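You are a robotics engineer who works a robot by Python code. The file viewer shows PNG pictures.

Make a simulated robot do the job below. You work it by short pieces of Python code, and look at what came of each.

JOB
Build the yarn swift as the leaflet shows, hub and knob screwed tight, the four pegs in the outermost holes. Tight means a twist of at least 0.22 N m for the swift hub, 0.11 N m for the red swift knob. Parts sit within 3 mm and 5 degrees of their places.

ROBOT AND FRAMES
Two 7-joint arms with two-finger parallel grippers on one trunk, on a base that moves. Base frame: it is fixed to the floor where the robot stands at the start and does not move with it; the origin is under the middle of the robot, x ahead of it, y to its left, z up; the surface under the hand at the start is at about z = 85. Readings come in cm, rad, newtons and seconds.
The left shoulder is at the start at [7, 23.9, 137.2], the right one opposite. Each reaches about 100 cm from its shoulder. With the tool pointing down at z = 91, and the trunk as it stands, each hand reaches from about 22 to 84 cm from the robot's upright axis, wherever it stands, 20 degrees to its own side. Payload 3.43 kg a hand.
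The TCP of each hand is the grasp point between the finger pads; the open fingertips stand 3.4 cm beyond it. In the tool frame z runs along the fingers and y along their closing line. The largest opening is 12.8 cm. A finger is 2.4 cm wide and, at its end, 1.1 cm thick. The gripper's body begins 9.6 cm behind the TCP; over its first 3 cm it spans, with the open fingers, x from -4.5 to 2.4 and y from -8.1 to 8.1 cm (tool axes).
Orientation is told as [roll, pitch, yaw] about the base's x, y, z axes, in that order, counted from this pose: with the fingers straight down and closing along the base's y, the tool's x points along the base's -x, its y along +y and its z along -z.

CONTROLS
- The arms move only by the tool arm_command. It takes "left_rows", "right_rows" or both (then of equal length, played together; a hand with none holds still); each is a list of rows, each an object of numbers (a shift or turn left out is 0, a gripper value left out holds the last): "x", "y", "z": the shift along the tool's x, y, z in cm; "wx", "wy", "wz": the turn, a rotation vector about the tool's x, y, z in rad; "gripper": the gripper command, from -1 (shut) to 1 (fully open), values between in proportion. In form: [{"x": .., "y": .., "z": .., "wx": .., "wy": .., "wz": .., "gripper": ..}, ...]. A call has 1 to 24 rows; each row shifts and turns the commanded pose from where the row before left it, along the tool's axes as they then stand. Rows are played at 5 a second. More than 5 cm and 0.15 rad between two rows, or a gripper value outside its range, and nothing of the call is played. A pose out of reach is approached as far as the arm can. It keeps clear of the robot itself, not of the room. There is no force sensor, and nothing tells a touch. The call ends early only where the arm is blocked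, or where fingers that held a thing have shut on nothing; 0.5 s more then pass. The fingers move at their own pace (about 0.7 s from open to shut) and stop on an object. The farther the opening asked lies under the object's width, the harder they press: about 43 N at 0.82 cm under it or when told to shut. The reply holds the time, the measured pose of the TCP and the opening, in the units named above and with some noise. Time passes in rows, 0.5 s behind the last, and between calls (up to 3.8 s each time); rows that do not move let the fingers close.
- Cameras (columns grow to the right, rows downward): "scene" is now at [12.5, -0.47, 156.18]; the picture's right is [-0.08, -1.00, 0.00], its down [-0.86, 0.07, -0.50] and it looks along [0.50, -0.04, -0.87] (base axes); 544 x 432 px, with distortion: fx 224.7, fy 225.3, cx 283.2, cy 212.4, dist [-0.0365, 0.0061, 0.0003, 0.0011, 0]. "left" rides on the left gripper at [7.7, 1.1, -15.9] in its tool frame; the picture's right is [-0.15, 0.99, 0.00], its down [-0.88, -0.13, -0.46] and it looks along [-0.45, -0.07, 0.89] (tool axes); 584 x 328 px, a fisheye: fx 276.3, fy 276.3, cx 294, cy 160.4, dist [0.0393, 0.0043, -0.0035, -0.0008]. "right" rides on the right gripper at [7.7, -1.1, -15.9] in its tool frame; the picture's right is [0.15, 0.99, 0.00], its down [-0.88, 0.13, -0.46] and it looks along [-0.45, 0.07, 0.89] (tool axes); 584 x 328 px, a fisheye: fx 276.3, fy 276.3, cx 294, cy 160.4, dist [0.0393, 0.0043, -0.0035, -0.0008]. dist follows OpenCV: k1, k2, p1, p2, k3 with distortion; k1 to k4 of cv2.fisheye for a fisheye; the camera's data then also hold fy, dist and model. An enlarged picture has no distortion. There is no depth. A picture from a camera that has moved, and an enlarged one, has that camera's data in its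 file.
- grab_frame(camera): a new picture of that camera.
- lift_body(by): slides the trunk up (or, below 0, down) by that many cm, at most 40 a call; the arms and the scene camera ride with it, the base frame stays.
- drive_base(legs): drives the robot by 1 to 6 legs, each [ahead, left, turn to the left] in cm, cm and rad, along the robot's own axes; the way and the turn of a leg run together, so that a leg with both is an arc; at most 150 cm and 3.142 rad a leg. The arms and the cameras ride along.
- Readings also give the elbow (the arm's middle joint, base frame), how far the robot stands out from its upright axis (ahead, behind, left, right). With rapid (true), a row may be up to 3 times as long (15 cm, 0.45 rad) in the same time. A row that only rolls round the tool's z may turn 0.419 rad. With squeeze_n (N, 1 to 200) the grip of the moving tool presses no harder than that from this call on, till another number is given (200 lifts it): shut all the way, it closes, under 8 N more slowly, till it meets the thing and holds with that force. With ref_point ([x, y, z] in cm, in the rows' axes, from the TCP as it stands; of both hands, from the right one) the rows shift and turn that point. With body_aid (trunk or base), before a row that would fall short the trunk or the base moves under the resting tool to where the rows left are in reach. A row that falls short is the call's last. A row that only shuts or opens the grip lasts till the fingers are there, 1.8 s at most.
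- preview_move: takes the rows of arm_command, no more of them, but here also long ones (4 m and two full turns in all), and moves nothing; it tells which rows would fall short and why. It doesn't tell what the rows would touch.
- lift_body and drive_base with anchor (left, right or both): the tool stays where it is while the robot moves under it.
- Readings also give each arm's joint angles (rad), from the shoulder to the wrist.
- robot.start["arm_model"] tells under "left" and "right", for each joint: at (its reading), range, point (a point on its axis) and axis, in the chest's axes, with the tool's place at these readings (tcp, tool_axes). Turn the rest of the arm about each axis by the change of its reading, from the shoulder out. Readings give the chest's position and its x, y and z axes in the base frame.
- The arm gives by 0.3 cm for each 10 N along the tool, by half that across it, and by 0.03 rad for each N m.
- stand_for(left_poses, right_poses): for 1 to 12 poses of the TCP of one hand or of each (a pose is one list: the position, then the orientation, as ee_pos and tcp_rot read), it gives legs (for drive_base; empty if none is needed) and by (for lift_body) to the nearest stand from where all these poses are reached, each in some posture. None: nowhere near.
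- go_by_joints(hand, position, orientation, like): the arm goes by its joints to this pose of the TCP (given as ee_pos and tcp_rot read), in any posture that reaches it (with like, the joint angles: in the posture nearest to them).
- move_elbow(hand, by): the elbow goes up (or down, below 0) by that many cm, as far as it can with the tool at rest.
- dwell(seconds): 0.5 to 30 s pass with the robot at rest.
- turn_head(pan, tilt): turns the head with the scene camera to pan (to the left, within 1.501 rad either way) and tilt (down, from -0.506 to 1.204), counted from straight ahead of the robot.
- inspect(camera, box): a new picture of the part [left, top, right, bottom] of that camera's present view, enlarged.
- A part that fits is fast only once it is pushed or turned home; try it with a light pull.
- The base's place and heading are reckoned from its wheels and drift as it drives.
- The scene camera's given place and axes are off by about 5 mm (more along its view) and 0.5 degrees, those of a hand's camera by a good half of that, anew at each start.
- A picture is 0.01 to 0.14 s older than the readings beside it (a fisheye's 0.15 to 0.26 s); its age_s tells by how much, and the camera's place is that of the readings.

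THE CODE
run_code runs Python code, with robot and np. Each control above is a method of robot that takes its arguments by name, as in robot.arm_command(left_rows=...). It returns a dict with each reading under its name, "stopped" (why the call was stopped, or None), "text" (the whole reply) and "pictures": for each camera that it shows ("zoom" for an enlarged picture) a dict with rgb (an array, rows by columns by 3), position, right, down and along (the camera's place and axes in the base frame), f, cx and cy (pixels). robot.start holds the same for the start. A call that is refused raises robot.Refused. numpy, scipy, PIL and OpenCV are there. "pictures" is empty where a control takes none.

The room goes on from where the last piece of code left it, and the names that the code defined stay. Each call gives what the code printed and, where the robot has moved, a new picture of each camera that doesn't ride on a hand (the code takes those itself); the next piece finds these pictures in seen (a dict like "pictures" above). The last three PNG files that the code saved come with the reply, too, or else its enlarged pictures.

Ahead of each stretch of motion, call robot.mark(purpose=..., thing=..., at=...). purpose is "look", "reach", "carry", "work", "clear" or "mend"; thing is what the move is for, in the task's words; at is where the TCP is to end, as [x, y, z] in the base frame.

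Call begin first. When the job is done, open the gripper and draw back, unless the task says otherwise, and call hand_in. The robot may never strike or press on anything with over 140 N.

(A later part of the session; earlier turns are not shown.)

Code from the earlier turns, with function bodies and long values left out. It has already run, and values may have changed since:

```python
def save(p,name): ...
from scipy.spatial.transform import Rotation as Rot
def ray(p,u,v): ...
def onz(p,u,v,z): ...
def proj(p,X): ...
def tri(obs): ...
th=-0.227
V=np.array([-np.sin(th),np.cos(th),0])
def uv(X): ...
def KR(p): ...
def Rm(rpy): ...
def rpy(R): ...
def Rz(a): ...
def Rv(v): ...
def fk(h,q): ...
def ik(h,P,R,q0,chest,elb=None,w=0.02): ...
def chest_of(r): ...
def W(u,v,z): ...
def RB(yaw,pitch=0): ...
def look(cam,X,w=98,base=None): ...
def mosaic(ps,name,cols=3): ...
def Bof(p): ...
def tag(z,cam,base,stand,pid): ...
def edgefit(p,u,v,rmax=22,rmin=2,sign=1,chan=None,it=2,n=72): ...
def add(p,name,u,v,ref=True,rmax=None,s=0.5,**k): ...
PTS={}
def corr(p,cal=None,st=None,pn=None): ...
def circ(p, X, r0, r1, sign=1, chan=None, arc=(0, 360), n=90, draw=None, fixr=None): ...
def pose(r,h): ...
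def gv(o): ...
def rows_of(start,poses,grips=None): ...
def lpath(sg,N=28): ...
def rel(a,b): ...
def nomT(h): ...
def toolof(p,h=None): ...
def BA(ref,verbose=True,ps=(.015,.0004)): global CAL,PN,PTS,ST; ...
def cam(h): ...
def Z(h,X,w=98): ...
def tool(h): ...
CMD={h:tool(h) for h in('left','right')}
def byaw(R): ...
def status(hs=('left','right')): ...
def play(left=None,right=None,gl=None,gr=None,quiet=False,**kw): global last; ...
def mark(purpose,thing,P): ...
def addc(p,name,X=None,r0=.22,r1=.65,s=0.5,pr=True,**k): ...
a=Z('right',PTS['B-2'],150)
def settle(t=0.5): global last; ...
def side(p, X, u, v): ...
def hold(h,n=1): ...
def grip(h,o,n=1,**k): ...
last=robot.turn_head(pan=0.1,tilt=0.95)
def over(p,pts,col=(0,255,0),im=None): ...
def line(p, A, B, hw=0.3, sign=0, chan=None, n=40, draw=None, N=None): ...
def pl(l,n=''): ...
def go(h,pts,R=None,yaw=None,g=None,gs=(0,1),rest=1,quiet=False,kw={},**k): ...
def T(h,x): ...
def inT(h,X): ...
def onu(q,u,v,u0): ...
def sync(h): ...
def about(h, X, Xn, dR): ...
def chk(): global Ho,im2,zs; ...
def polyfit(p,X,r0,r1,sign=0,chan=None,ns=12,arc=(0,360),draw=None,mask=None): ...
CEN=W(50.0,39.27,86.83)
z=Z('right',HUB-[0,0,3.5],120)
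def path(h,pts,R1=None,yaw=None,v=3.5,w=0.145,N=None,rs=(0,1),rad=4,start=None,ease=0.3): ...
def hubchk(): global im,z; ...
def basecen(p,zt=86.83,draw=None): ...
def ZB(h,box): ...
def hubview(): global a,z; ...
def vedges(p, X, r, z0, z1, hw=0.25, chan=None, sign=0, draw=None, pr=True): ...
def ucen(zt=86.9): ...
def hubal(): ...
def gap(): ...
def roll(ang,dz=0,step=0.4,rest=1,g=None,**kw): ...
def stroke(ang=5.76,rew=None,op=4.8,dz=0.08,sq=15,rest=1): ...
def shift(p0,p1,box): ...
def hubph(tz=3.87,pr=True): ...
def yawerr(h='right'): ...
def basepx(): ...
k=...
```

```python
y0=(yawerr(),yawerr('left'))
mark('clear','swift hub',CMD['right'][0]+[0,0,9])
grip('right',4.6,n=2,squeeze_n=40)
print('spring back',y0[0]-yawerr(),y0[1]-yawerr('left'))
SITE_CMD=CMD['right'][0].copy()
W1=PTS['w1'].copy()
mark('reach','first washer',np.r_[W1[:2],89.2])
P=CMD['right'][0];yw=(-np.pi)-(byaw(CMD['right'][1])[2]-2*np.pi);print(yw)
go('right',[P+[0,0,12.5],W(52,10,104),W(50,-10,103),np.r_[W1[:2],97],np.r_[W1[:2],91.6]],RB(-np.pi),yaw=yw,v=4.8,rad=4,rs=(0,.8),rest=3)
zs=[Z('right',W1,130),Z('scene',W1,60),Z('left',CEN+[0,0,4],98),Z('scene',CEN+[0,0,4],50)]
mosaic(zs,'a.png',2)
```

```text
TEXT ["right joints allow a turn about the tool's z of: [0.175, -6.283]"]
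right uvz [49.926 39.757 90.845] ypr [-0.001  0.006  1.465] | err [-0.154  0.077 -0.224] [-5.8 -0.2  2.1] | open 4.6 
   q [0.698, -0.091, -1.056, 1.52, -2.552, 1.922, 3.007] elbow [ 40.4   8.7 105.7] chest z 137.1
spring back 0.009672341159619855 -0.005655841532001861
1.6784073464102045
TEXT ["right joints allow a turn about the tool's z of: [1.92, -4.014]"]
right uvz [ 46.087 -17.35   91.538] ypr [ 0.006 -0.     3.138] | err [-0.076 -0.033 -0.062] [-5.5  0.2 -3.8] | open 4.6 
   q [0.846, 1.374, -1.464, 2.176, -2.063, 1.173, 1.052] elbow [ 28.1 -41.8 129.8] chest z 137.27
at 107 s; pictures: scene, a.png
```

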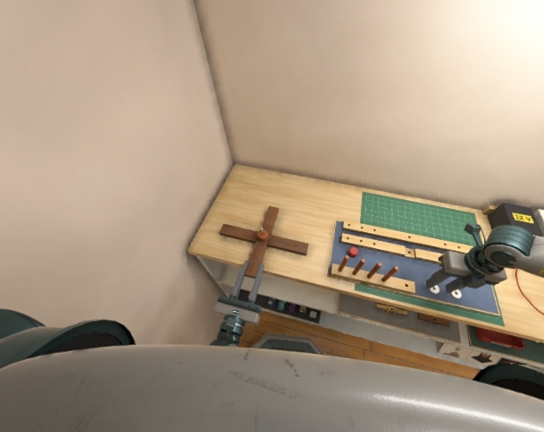

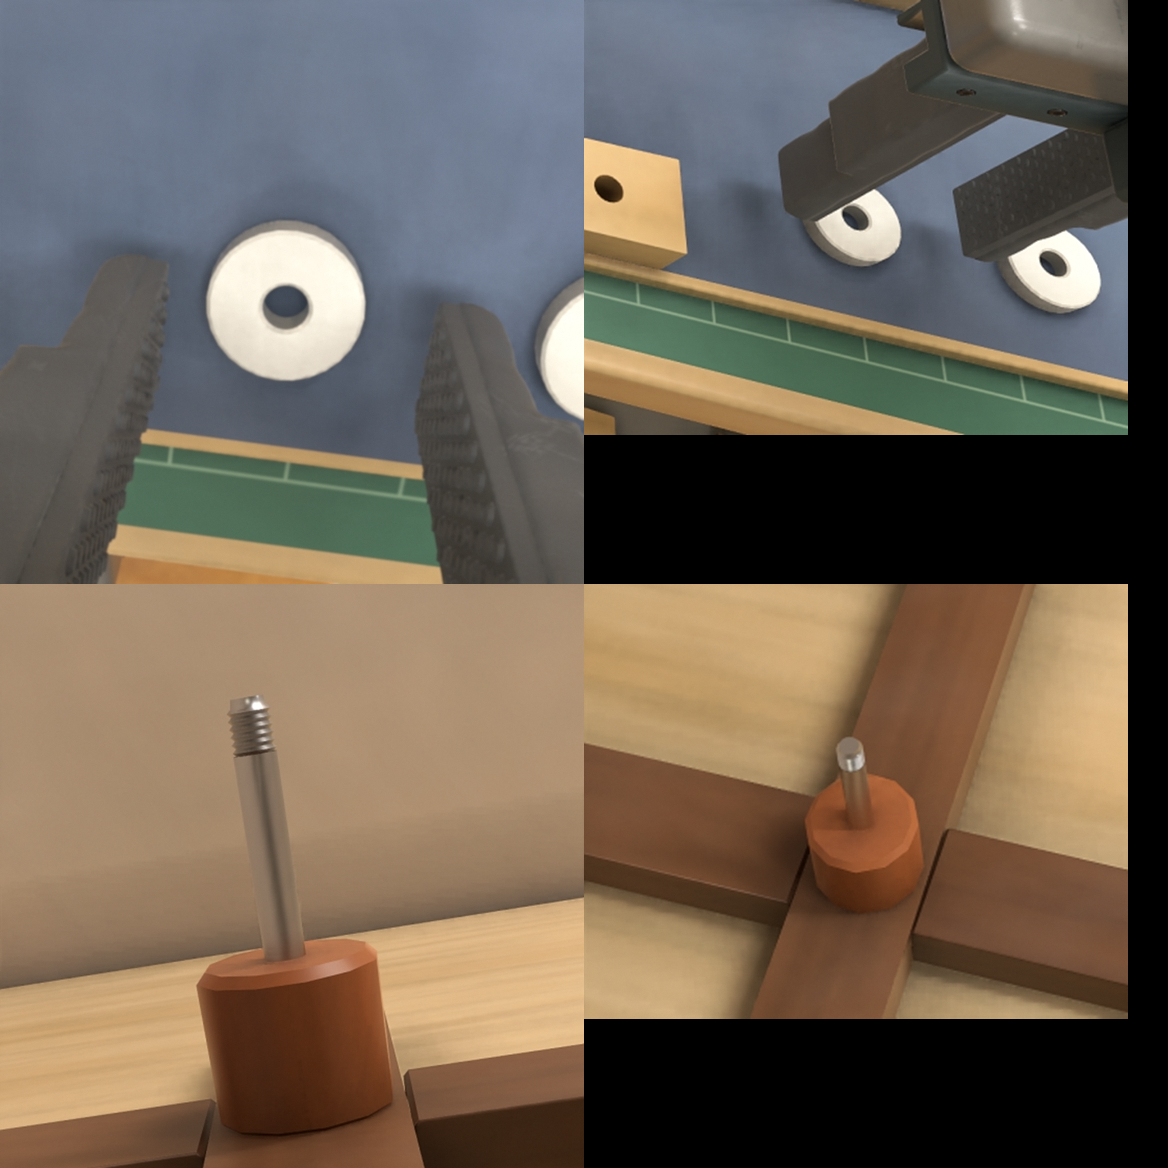

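```python
def washer(p,X,draw=None):
    y=np.degrees(th+byaw(tool('right')[1])[2])
    o=circ(p,X,1.25,1.8,sign=-1,arc=(y-80,y+80),draw=draw);i=circ(p,o[0],.3,.6,sign=1,arc=(y+80,y+280),draw=draw)
    print('outer',uv(o[0]),o[1:],'inner',uv(i[0]),i[1:],'tool',inT('right',i[0]));return i[0],o[1]
X,d=washer(zs[0],W1)
X2,d2=washer(Z('right',PTS['w2'],130),PTS['w2']);print(np.linalg.norm(X-X2))
q=corr(zs[1])
print('scene washer',uv(circ(zs[1],W1,.25,.65)[0]),uv(W1))
Wt=tri([(q,*proj(q,circ(zs[1],W1,.25,.65)[0])[0]),(corr(zs[0]),*proj(corr(zs[0]),X)[0])]);print(uv(Wt[0]),Wt[1])
for s,r_ in(((953-584,190),(439,305)),((963-584,254),(416,407))):
    F=tri([(q,*s),(corr(zs[0]),*r_)]);print(uv(F[0]),F[1],inT('right',F[0]),F[0][2]-Wt[0][2])
print('spindle',side(zs[2],CEN+V*.25,248,696-584),tri([(corr(zs[2]),248,696-584),(corr(zs[3]),850-584,748-584)]),uv(tri([(corr(zs[2]),248,696-584),(corr(zs[3]),850-584,748-584)])[0]));vedges(zs[2],CEN+V*.25,.4,90.2,93.2)
```

```text
outer [ 46.1   -17.139  86.381] (np.float64(2.995), 0.0023) inner [ 46.102 -17.138  86.381] (np.float64(0.87), 0.0015) tool [ 0.015 -0.241  5.156]
outer [ 46.105 -23.612  86.39 ] (np.float64(3.009), 0.0044) inner [ 46.09  -23.615  86.39 ] (np.float64(0.875), 0.0014) tool [0.028 6.236 5.182]
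6.477033493317054
scene washer [ 46.186 -17.229  86.381] [ 46.162 -17.317  86.381]
[ 46.137 -17.145  86.502] [0.012, 0.012]
[ 47.206 -19.658  88.206] [0.036, 0.036] [1.128 2.285 3.344] 1.7039018509983492
[ 45.086 -19.732  87.938] [0.03, 0.03] [-0.991  2.365  3.613] 1.43586977247827
spindle [-0.048 94.262] (array([57.649, 27.261, 94.253]), [0.035, 0.035]) [50.035 39.536 94.253]
axis [-0.102 -0.086] dia [0.775 0.783] res [0.15  0.004]
at 107 s; pictures: 680_zoom.png
```

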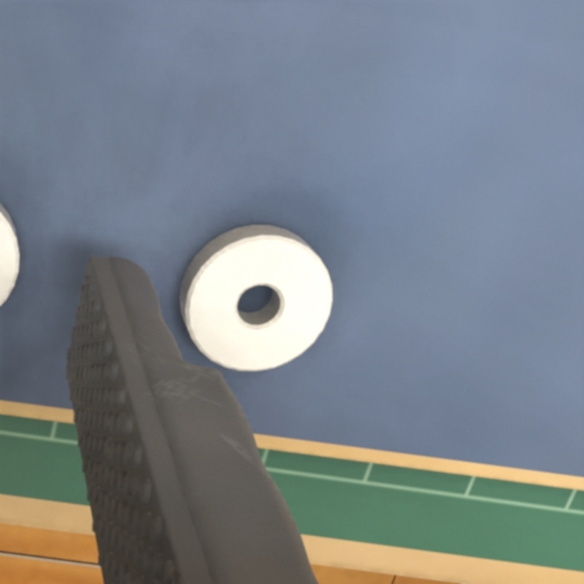

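```python
P=CMD['right'][0]
go('right',[P+W(0,.17,-2.3)],v=1.2,g=3.8,rest=1,quiet=True)
grip('right',0,squeeze_n=20)
z=Z('right',T('right',[0,0,2.8]),98);im=z['rgb'].copy();washer(z,T('right',[0,0,2.8]),im)
mosaic([im,Z('scene',W1,60)],'a.png')
```

```text
TEXT ["right joints allow a turn about the tool's z of: [1.92, -4.014]"]
TEXT ["right joints allow a turn about the tool's z of: [1.92, -4.014]"]
right uvz [ 46.073 -17.142  89.278] ypr [ 0.001 -0.001  3.139] | err [-0.089  0.005 -0.022] [-1.3  0.9 -2.2] | open 2.92 
   q [0.812, 1.346, -1.477, 2.136, -2.096, 1.134, 1.056] elbow [ 28.5 -41.4 128.9] chest z 137.27
outer [ 45.948 -17.124  86.478] (np.float64(2.819), 0.0071) inner [ 46.038 -17.123  86.478] (np.float64(0.875), 0.0015) tool [-0.033 -0.023  2.8  ]
at 109 s; pictures: scene, a.png
```

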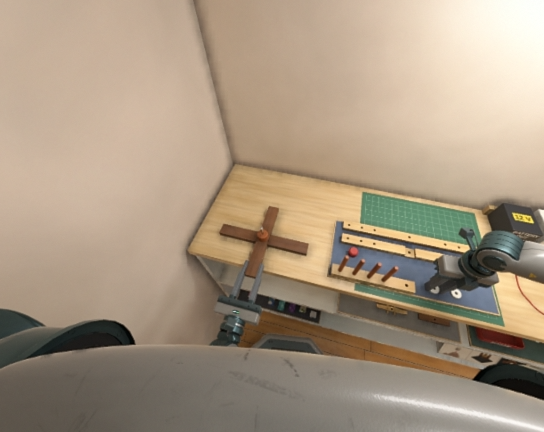

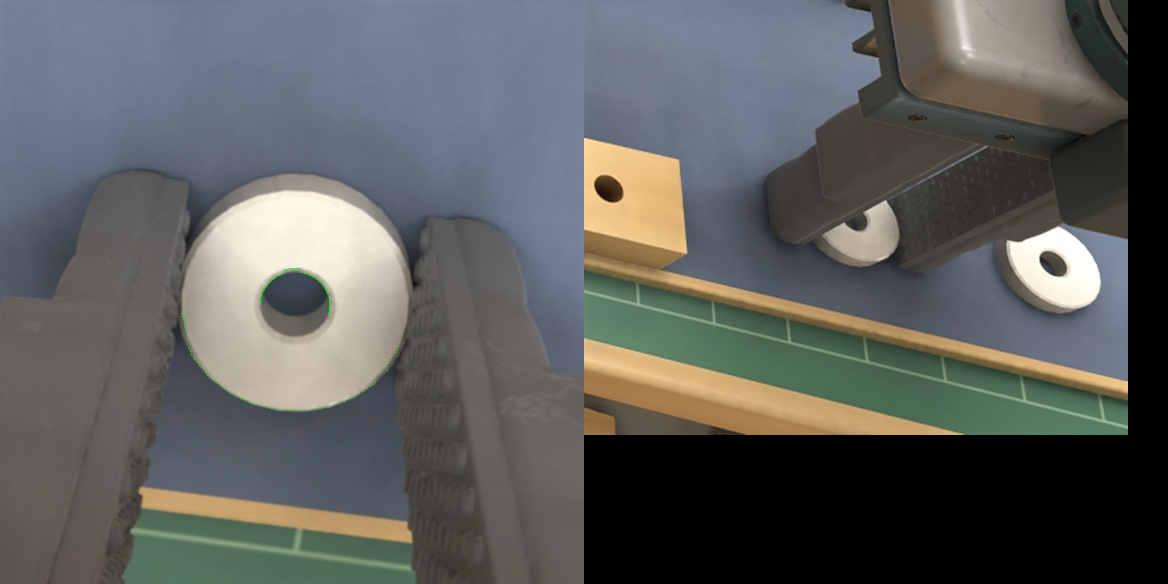

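```python
SPT=W(50.04,39.55,94.25)
mark('carry','first washer',np.r_[SITE_CMD[:2],93.6])
P=CMD['right'][0]
go('right',[P+[0,0,6],W(51,-6,100),W(51,30,101.5),np.r_[SITE_CMD[:2],101.5],np.r_[SITE_CMD[:2],98.5]],v=4.8,rad=3,rest=3)
def wview():
    global zs
    zs=[Z('right',T('right',[0,0,2.8]),98),Z('left',SPT,70),Z('scene',SPT,50),Z('right',CEN,200)]
    mosaic(zs,'a.png',2)
wview()
```

```text
TEXT ["right joints allow a turn about the tool's z of: [1.396, -4.712]"]
right uvz [50.044 39.816 98.269] ypr [ 0.003 -0.001  3.138] | err [-0.036  0.136 -0.231] [-2.5  0.8 -3.8] | open 2.92 
   q [1.138, 0.016, -1.461, 1.621, -2.002, 1.688, 1.709] elbow [ 51.6   6.1 119.4] chest z 137.26
at 114 s; pictures: scene, a.png
```

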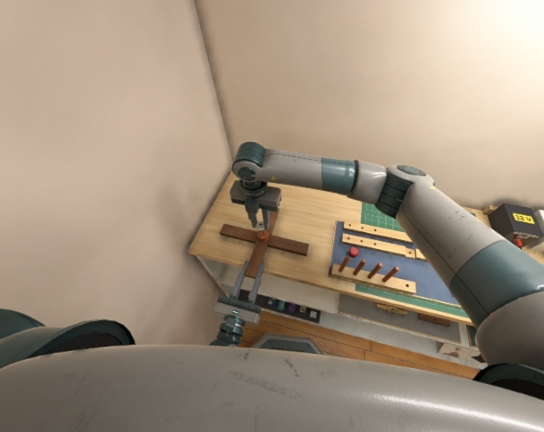

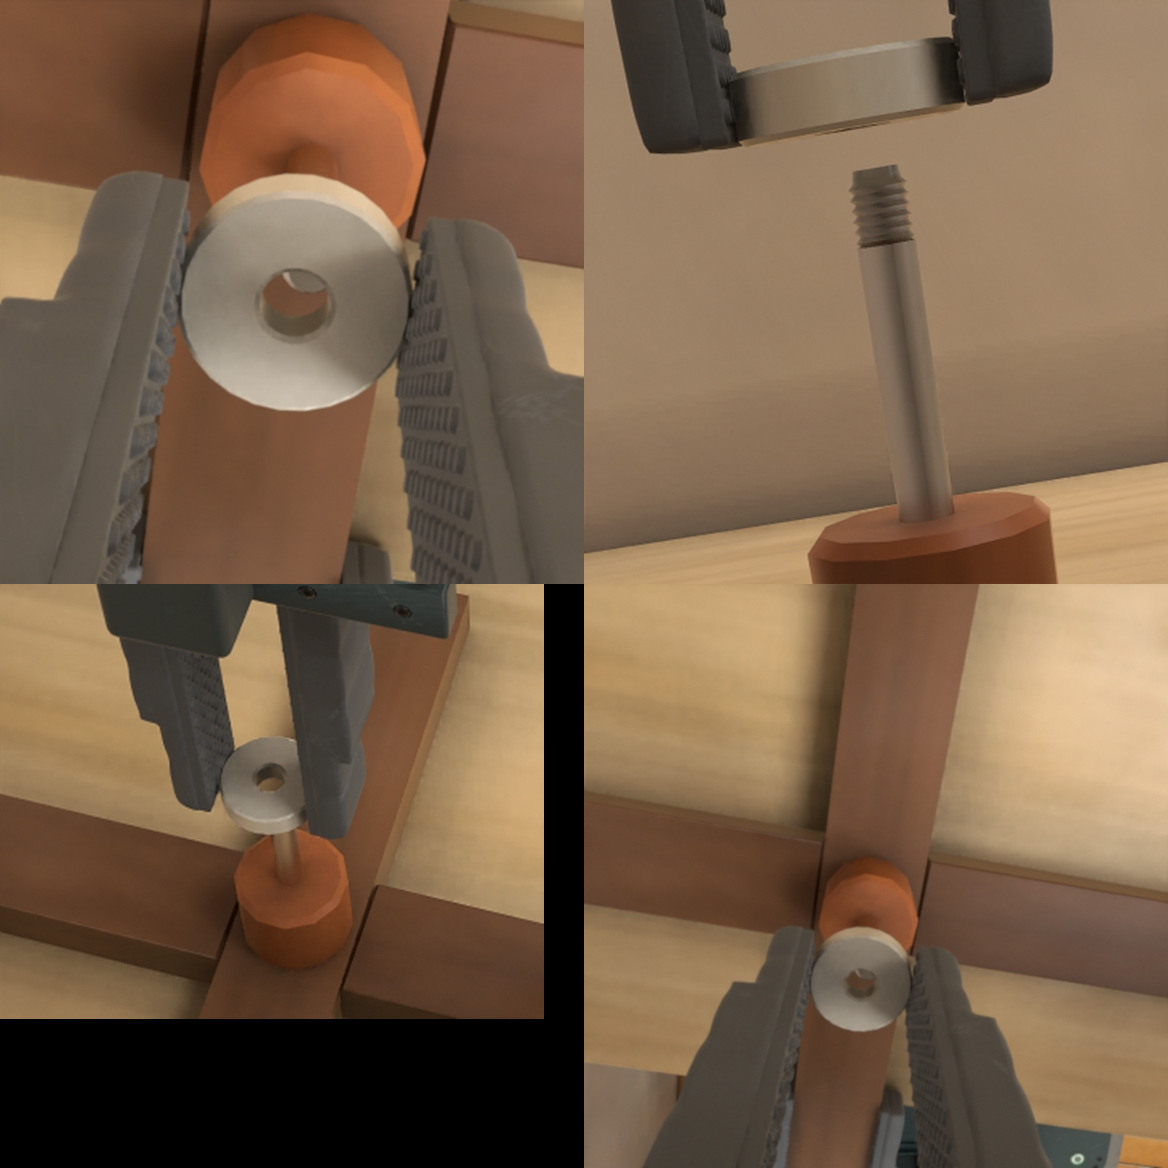

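```python
L_=zs[1]
sp=side(L_,SPT,875.5-584,167.5);wl=[side(L_,SPT,u-584,v) for u,v in [(728,82),(738,143),(951,40),(962,104)]];print(sp,wl,np.mean(wl,0)-sp)
def spindle_dz(p):
    # height of the spindle's top in this picture's frame
    l=line(p,SPT+V*.2,SPT-V*.2,hw=.35,N=[0,0,1],sign=1,n=12);return (l[0][2]+l[1][2])/2
print(spindle_dz(L_))
for s,zz in((1,94.8),(1,95.6)): l=line(L_,np.r_[SPT[:2],zz]+W(-1.3,1,0),np.r_[SPT[:2],zz]+W(-1.3,-.5,0),hw=.3,N=[0,0,1]);pl(l)
def hubtool(p,ztop,arc=(100,260),draw=None):
    y=np.degrees(byaw(tool('right')[1])[2])
    X=np.r_[T('right',[0,0,0])[:2]*0+SPT[:2],ztop]
    for k in range(2):
        f=polyfit(p,X,1.3 if k==0 else 1.42,1.85 if k==0 else 1.68,sign=0,arc=(y+arc[0],y+arc[1]),draw=draw if k else None);X=f[0]
    print('hub',uv(f[0]),f[1:]);return f[0]
im=zs[0]['rgb'].copy()
Xw=T('right',[-.02,-.023,2.83]);dzw=np.mean(wl,0)[1]+.4-sp[1]
Xh=hubtool(zs[0],Xw[2]-dzw-4.42,draw=im);print('washer',uv(Xw),'need',uv(Xh-Xw),dzw)
St=onz(corr(zs[0]),309,268,Xw[2]-dzw);print(uv(St-Xw))
q=zs[2];a1=circ(q,Xw,.25,.65,sign=1)[0];a2=polyfit(q,Xh-[0,0,.2],1.55,2.05,sign=-1,chan=[1,-1.3,0],arc=(-110,-30));print(uv(a1),uv(a2[0]),a2[1:])
save({'rgb':im},'a.png')
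```

```text
[-0.076 94.445] [array([-1.781, 95.665]), array([-1.794, 94.982]), array([ 1.115, 95.699]), array([ 1.15 , 94.986])] [-0.252  0.888]
94.44762450076429
 [48.74  40.55  94.922] [48.74  39.05  94.871] ang -1.5708 (0.0116, 40)
 [48.74  40.55  95.656] [48.74  39.05  95.665] ang -1.5708 (0.0025, 40)
hub [49.966 39.62  89.732] (np.float64(3.081), np.float64(0.452), 0.0037)
washer [50.021 39.831 95.439] need [-0.055 -0.212 -5.708] 1.287765450645395
[-0.02  -0.178 -1.288]
[50.136 39.827 95.439] [49.263 40.759 89.532] (np.float64(6.175), np.float64(0.431), 0.0065)
at 114 s; pictures: a.png
```

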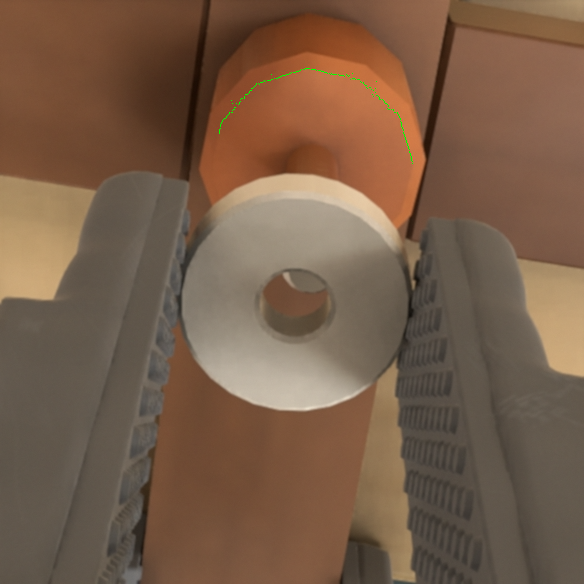

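```python
P,R=CMD['right'];D=W(-.03,-.23,0)
play(right=[(P+D-[0,0,.1],R),(P+D-[0,0,.25],R),(P+D-[0,0,.4],R),(P+D-[0,0,.4],R),(P+D-[0,0,.4],R)])
wview()
def walign(ztop_rel=4.42):
    L_=zs[1];zt=spindle_dz(L_);ax=vedges(L_,SPT,.4,zt-1.1,zt-4,hw=.3,pr=False) if ztop_rel>4 else None
    l=line(L_,np.r_[SPT[:2],zt+.85]+W(-1.3,.7,0),np.r_[SPT[:2],zt+.85]+W(-1.3,-.7,0),hw=.3,N=[0,0,1]);dzw=(l[0][2]+l[1][2])/2+.05-zt
    Xw=T('right',[-.02,-.023,2.83]);Xh=hubtool(zs[0],Xw[2]-dzw-ztop_rel);print('need',uv(Xh-Xw),dzw)
walign()
```

```text
TEXT ["right joints allow a turn about the tool's z of: [1.396, -4.712]"]
right uvz [50.031 39.447 97.876] ypr [ 0.003 -0.     3.138] | err [-0.019 -0.003 -0.224] [-3.4  0.3 -3.7] | open 2.92 
   q [1.133, 0.023, -1.466, 1.625, -2.007, 1.682, 1.709] elbow [ 51.5   5.8 119.5] chest z 137.26
hub [50.007 39.628 89.919] (np.float64(3.061), np.float64(0.45), 0.0054)
need [-0.004  0.168 -5.127] 0.7072702081299553
at 115 s; pictures: scene, a.png
```

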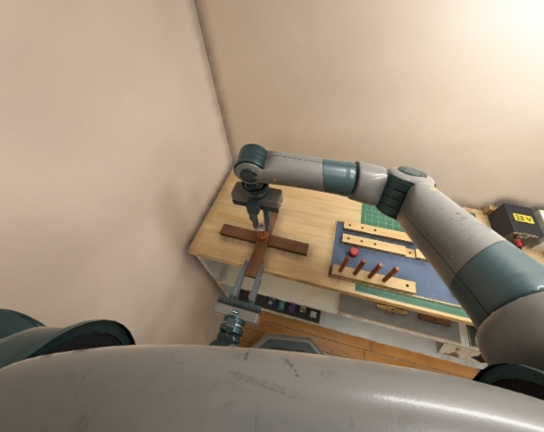

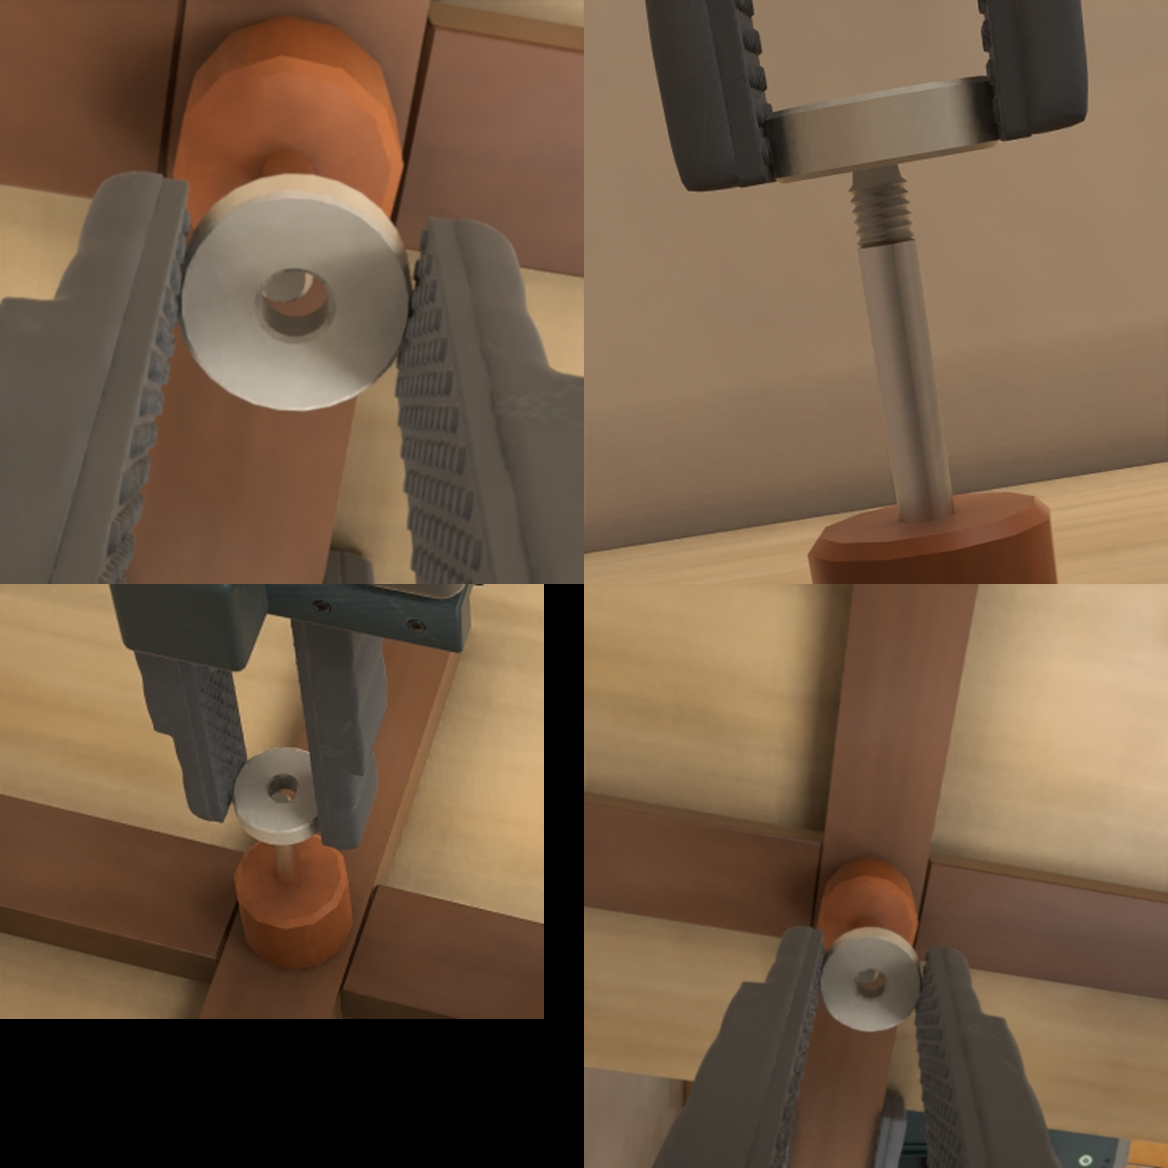

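```python
P,R=CMD['right'];D=W(0,.14,0)
play(right=[(P+D,R),(P+D-[0,0,.05],R),(P+D-[0,0,.25],R),(P+D-[0,0,.5],R),(P+D-[0,0,.6],R)])
wview()
```

```text
TEXT ["right joints allow a turn about the tool's z of: [1.571, -4.712]"]
right uvz [50.058 39.581 97.318] ypr [ 0.004 -0.     3.139] | err [ 0.008 -0.009 -0.182] [-3.8  0.4 -2.5] | open 2.92 
   q [1.127, 0.019, -1.471, 1.611, -2.014, 1.674, 1.702] elbow [ 51.1   5.7 119.2] chest z 137.26
at 117 s; pictures: scene, a.png
```

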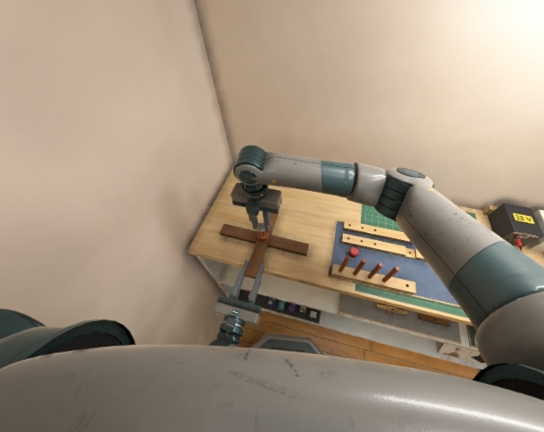

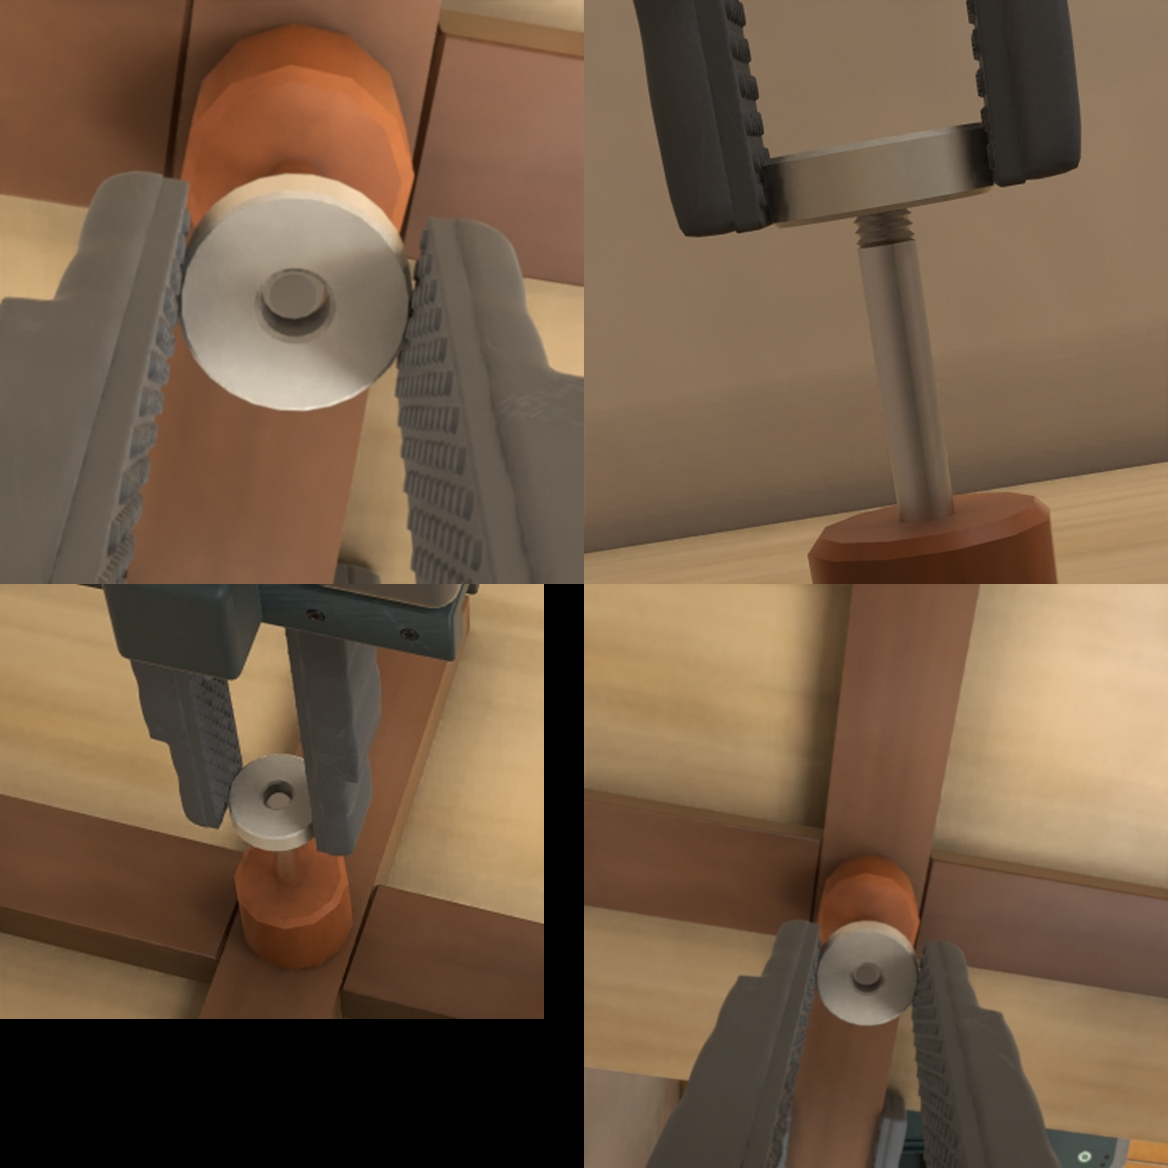

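```python
SITE_CMD=CMD['right'][0].copy();print(uv(SITE_CMD))
go('right',[SITE_CMD-[0,0,3.97]],v=1.1,rest=1)
a=Z('left',CEN+[0,0,4],70);save(a,'a.png')
```

```text
[50.05 39.59 97.5 ]
TEXT ["right joints allow a turn about the tool's z of: [1.571, -4.712]"]
right uvz [49.931 39.737 93.391] ypr [ 0.004 -0.002  3.14 ] | err [-0.119  0.147 -0.139] [-4.4  2.1 -1.6] | open 2.92 
   q [1.082, 0.017, -1.51, 1.566, -2.063, 1.618, 1.674] elbow [ 50.    5.5 117.1] chest z 137.26
at 118 s; pictures: scene, a.png
```

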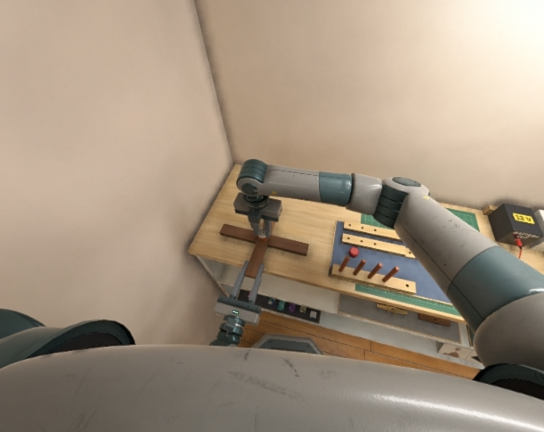

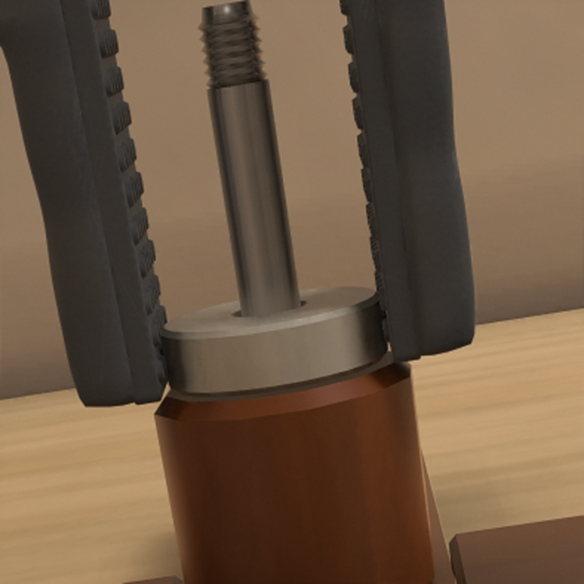

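```python
P,R=CMD['right']
mark('clear','first washer',P+[0,0,6])
play(right=[(P-[0,0,.12],R)]*2,gr=[None,4.3],quiet=True)
GB=W(56.88,-14.33,89.3)
mark('reach','lower arm',GB)
go('right',[P+[0,0,8.5],W(56,10,101),GB+[0,0,8],GB+[0,0,2.3]],RB(-np.pi/2),v=4.8,rad=3.2,rs=(.15,.85),rest=2)
zs=[Z('right',PTS['B0']-V*2,200),Z('left',CEN+[0,0,4],70)]
im=zs[0]['rgb'].copy()
for n in('B0','A0'):
    f=circ(zs[0],PTS[n],.25,.7,draw=im);print(n,uv(f[0]),f[1:],inT('right',f[0]))
zw=Z('right',PTS['B-2'],150)
for n in('B-1','B-2','B-3'):
    f=circ(zw,PTS[n],.2,.75);print(n,uv(f[0]),f[1:],inT('right',f[0]))
mosaic([im,zw,zs[1]],'a.png')
```

```text
TEXT ["right joints allow a turn about the tool's z of: [1.745, -4.712]"]
TEXT ["right joints allow a turn about the tool's z of: [3.665, -2.443]"]
right uvz [ 56.702 -14.324  91.595] ypr [ 0.    -0.006 -1.575] | err [-0.178  0.006 -0.005] [-5.8 -0.5 -4.5] | open 4.33 
   q [1.091, 1.176, -1.581, 1.913, -1.918, 1.216, -0.614] elbow [ 35.8 -37.9 128.8] chest z 137.21
B0 [ 56.726 -10.221  86.506] (np.float64(0.861), 0.0023) [4.132 0.003 5.066]
A0 [ 62.299 -10.234  87.415] (np.float64(0.854), 0.0013) [4.139 5.577 4.159]
B-1 [ 56.702 -22.131  87.434] (np.float64(0.83), 0.0022) [-7.783  0.033  4.206]
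B-2 [ 56.783 -26.697  87.442] (np.float64(0.783), 0.0839) [-12.348   0.134   4.225]
B-3 [ 56.765 -31.407  87.447] (np.float64(0.896), 0.0614) [-17.059   0.137   4.247]
at 124 s; pictures: scene, a.png
```

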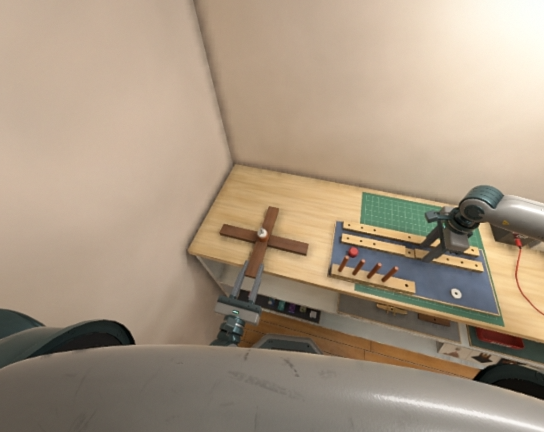

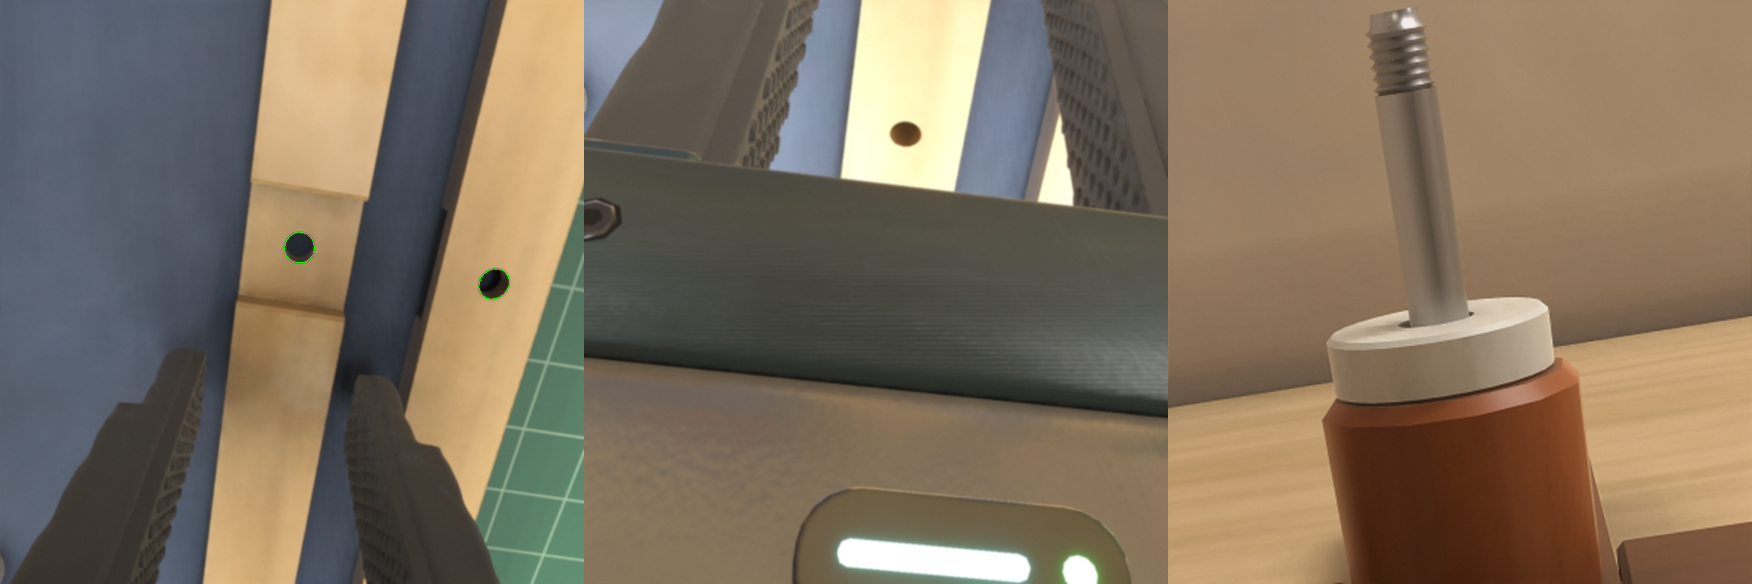

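```python
go('right',[GB],v=1.3,rest=0,quiet=True)
grip('right',0,squeeze_n=60)
def holetool(x,draw=False):
    z=Z('right',T('right',x),98);im=z['rgb'].copy();f=circ(z,T('right',x),.28,.6,sign=0,draw=im);t=inT('right',f[0]);print('hole in tool',t,f[1:]);return t,z,im
hB,z,im0=holetool([4.1,0,2.77])
R=CMD['right'][1];PB=np.r_[(SITE_CMD+RB(-np.pi)@[-.02,-.023,0]-R@hB)[:2],98.55];print(uv(PB))
mark('carry','lower arm',PB-[0,0,4.2])
go('right',[GB+[0,0,9],W(55.5,5,101),W(51,29,101),PB+[0,0,2.5],PB],v=4.3,rad=3.5,ease=.42,rest=2)
hB,z,im=holetool(hB)
zs=[z,Z('left',SPT,70),Z('scene',SPT,50),Z('left',SPT,400)]
mosaic([im]+zs[1:],'a.png',2)
```

```text
TEXT ["right joints allow a turn about the tool's z of: [3.665, -2.443]"]
TEXT ["right joints allow a turn about the tool's z of: [3.665, -2.443]"]
right uvz [ 56.735 -14.177  89.393] ypr [-0.001 -0.007 -1.574] | err [-0.145  0.153  0.093] [-7.1  1.4 -3.3] | open 3.15 
   q [1.054, 1.154, -1.59, 1.876, -1.944, 1.178, -0.616] elbow [ 36.2 -37.  127.2] chest z 137.21
hole in tool [ 3.939 -0.036  2.771] (np.float64(0.879), 0.0022)
[50.066 35.674 98.55 ]
TEXT ["right joints allow a turn about the tool's z of: [2.967, -3.142]"]
right uvz [49.843 35.704 98.459] ypr [ 0.001 -0.002 -1.571] | err [-0.223  0.029 -0.091] [-2.4 -0.9  0.3] | open 3.14 
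   q [1.222, 0.115, -1.567, 1.737, -1.923, 1.593, 0.197] elbow [ 53.2   1.8 122.6] chest z 137.12
hole in tool [ 3.998 -0.057  2.771] (np.float64(0.617), 0.009)
Traceback (most recent call last):
  File "code72", line 10, in <module>
    zs=[z,Z('left',SPT,70),Z('scene',SPT,50),Z('left',SPT,400)]
                                             ~^^^^^^^^^^^^^^^^
  File "code18", line 52, in Z
    b=cam(h);return tag(look(h,X,w,base=corr(b)),h,b,STAND[0],PID[0])
                        ~~~~^^^^^^^^^^^^^^^^^^^^
  File "code10", line 6, in look
    r=robot.inspect(camera=cam,box=[int(x0),int(y0),int(x0+w),int(y0+h)])
Refused: -72 is not a number from 0 to 328
at 130 s; pictures: scene, 771_zoom.png, 775_zoom.png, 777_zoom.png
```

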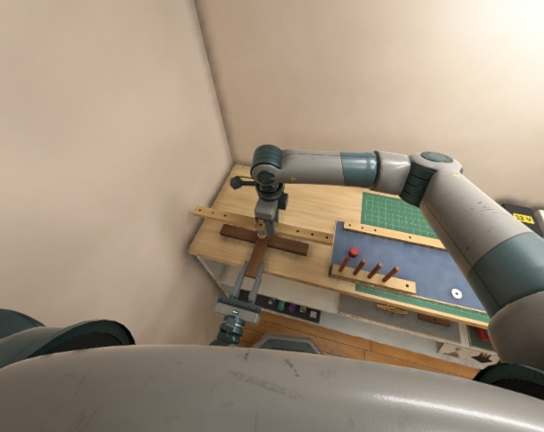

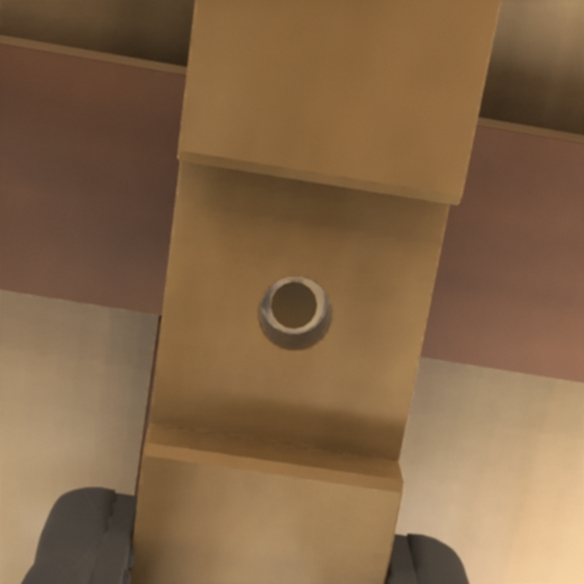

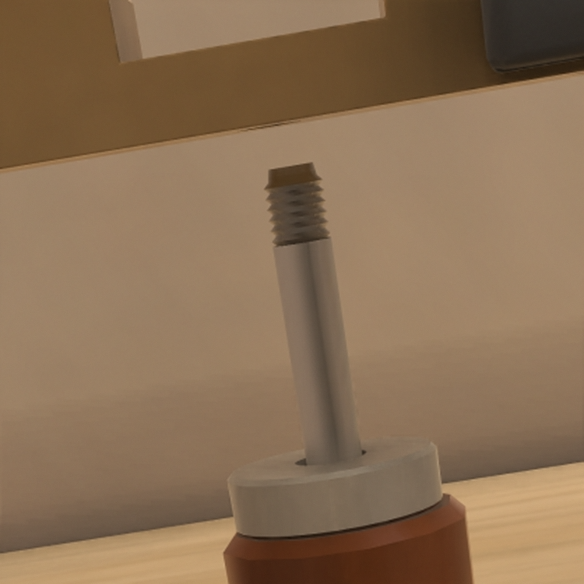

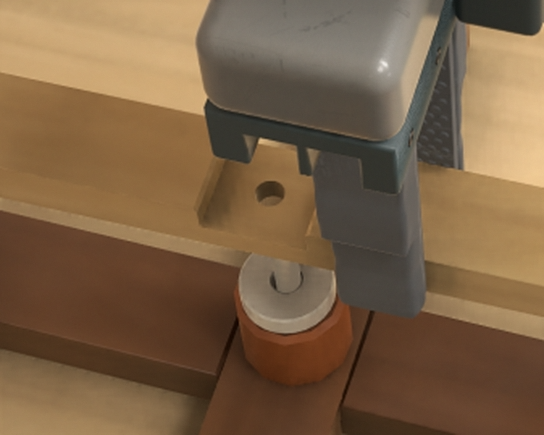

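```python
def armal(hz,dz,pr=True):
    global z,L_
    z=Z('right',T('right',hz),98);L_=Z('left',SPT,70);im=z['rgb'].copy()
    X=T('right',hz+np.array([0,0,dz]));best=None
    for dx in(0,-.15,.15):
        for dy in(0,-.15,.15):
            f=circ(z,X+[dx,dy,0],.2,.37,sign=0,fixr=.298)
            if best is None or f[2]<best[2]: best=f
    f=circ(z,best[0],.25,.35,sign=0,draw=im)
    d=f[0]-T('right',hz);print('need',uv(d),f[1:]);mosaic([over(z,[T('right',hz)],im=im),L_],'a.png');d[2]=0;return d
hB=inT('right',onz(corr(z),295,313,T('right',hB)[2]));print(hB)
armal(hB,1.42)
def nudge(D,dz,n=3,rest=1,**k):
    P,R=CMD['right'];pp=[(P+D-[0,0,dz*t],R) for t in np.linspace(0,1,n+1)[1:]**1.5]
    play(right=pp+pp[-1:]*rest,**k)
nudge(W(.03,-.03,0),.42)
d=armal(hB,1.0)
```

```text
[ 3.949 -0.022  2.771]
need [ 0.034 -0.188 -1.42 ] (np.float64(0.592), 0.0014)
TEXT ["right joints allow a turn about the tool's z of: [2.967, -3.142]"]
right uvz [50.023 35.744 97.954] ypr [ 0.001 -0.004 -1.57 ] | err [-0.073  0.1   -0.176] [-4.3 -1.4  0.8] | open 3.14 
   q [1.216, 0.115, -1.571, 1.733, -1.927, 1.588, 0.194] elbow [ 53.2   2.2 122.1] chest z 137.12
need [ 0.02  -0.096 -1.   ] (np.float64(0.588), 0.0011)
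at 131 s; pictures: scene, a.png
```

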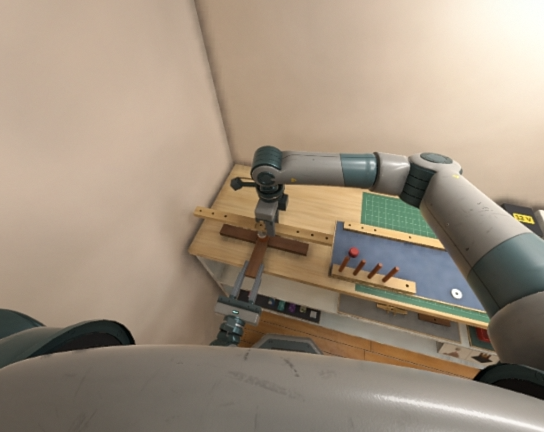

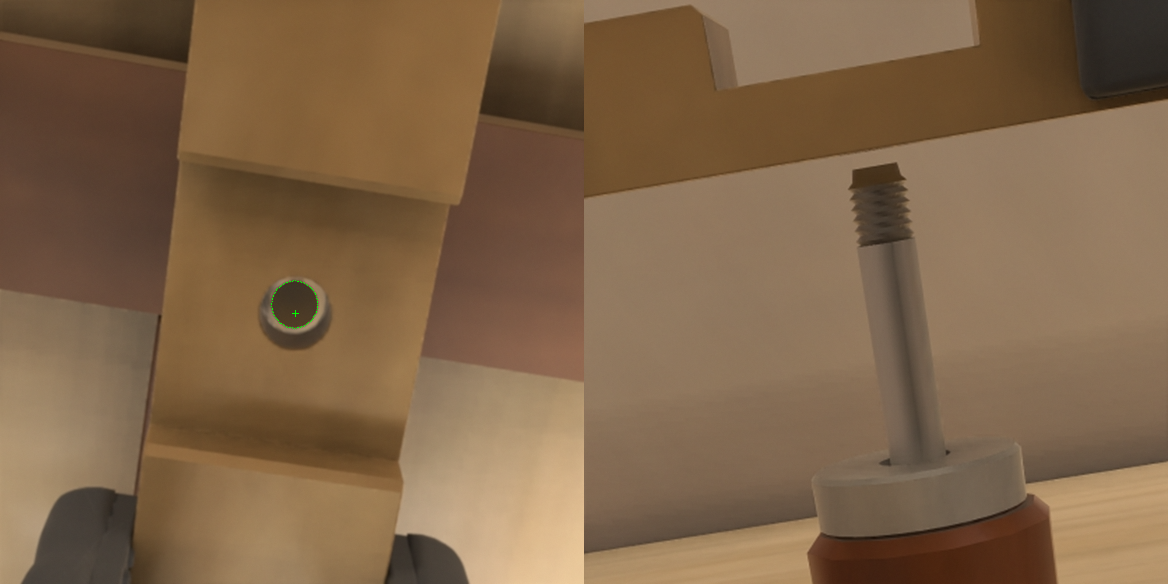

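```python
def zerr(): return (tool('right')[0]-CMD['right'][0])[2]
nudge(W(.02,-.10,0),.85,n=4,rest=0)
d=armal(hB,0.2)
if zerr()<0.05 and np.linalg.norm(d)<.1:
    P=CMD['right'][0];go('right',[P-[0,0,3.0]],v=1.0,rest=1)
    mosaic([Z('left',CEN+[0,0,4],70),Z('right',T('right',hB),98),cam('left')],'b.png')
```

```text
TEXT ["right joints allow a turn about the tool's z of: [2.967, -3.142]"]
right uvz [50.022 35.572 97.149] ypr [ 0.    -0.004 -1.57 ] | err [-0.094  0.028 -0.131] [-3.7 -0.1  0.5] | open 3.14 
   q [1.206, 0.115, -1.58, 1.721, -1.939, 1.578, 0.185] elbow [ 53.3   1.6 121.7] chest z 137.12
need [-0.01  -0.038 -0.2  ] (np.float64(0.595), 0.0046)
TEXT ["right joints allow a turn about the tool's z of: [3.142, -3.142]"]
right uvz [50.097 35.806 94.312] ypr [ 0.002  0.    -1.569] | err [-0.019  0.262  0.032] [ 0.1 -2.2  1.7] | open 3.14 
   q [1.171, 0.115, -1.607, 1.688, -1.979, 1.538, 0.166] elbow [ 52.2   2.  120.3] chest z 137.13
at 134 s; pictures: scene, a.png, b.png
```

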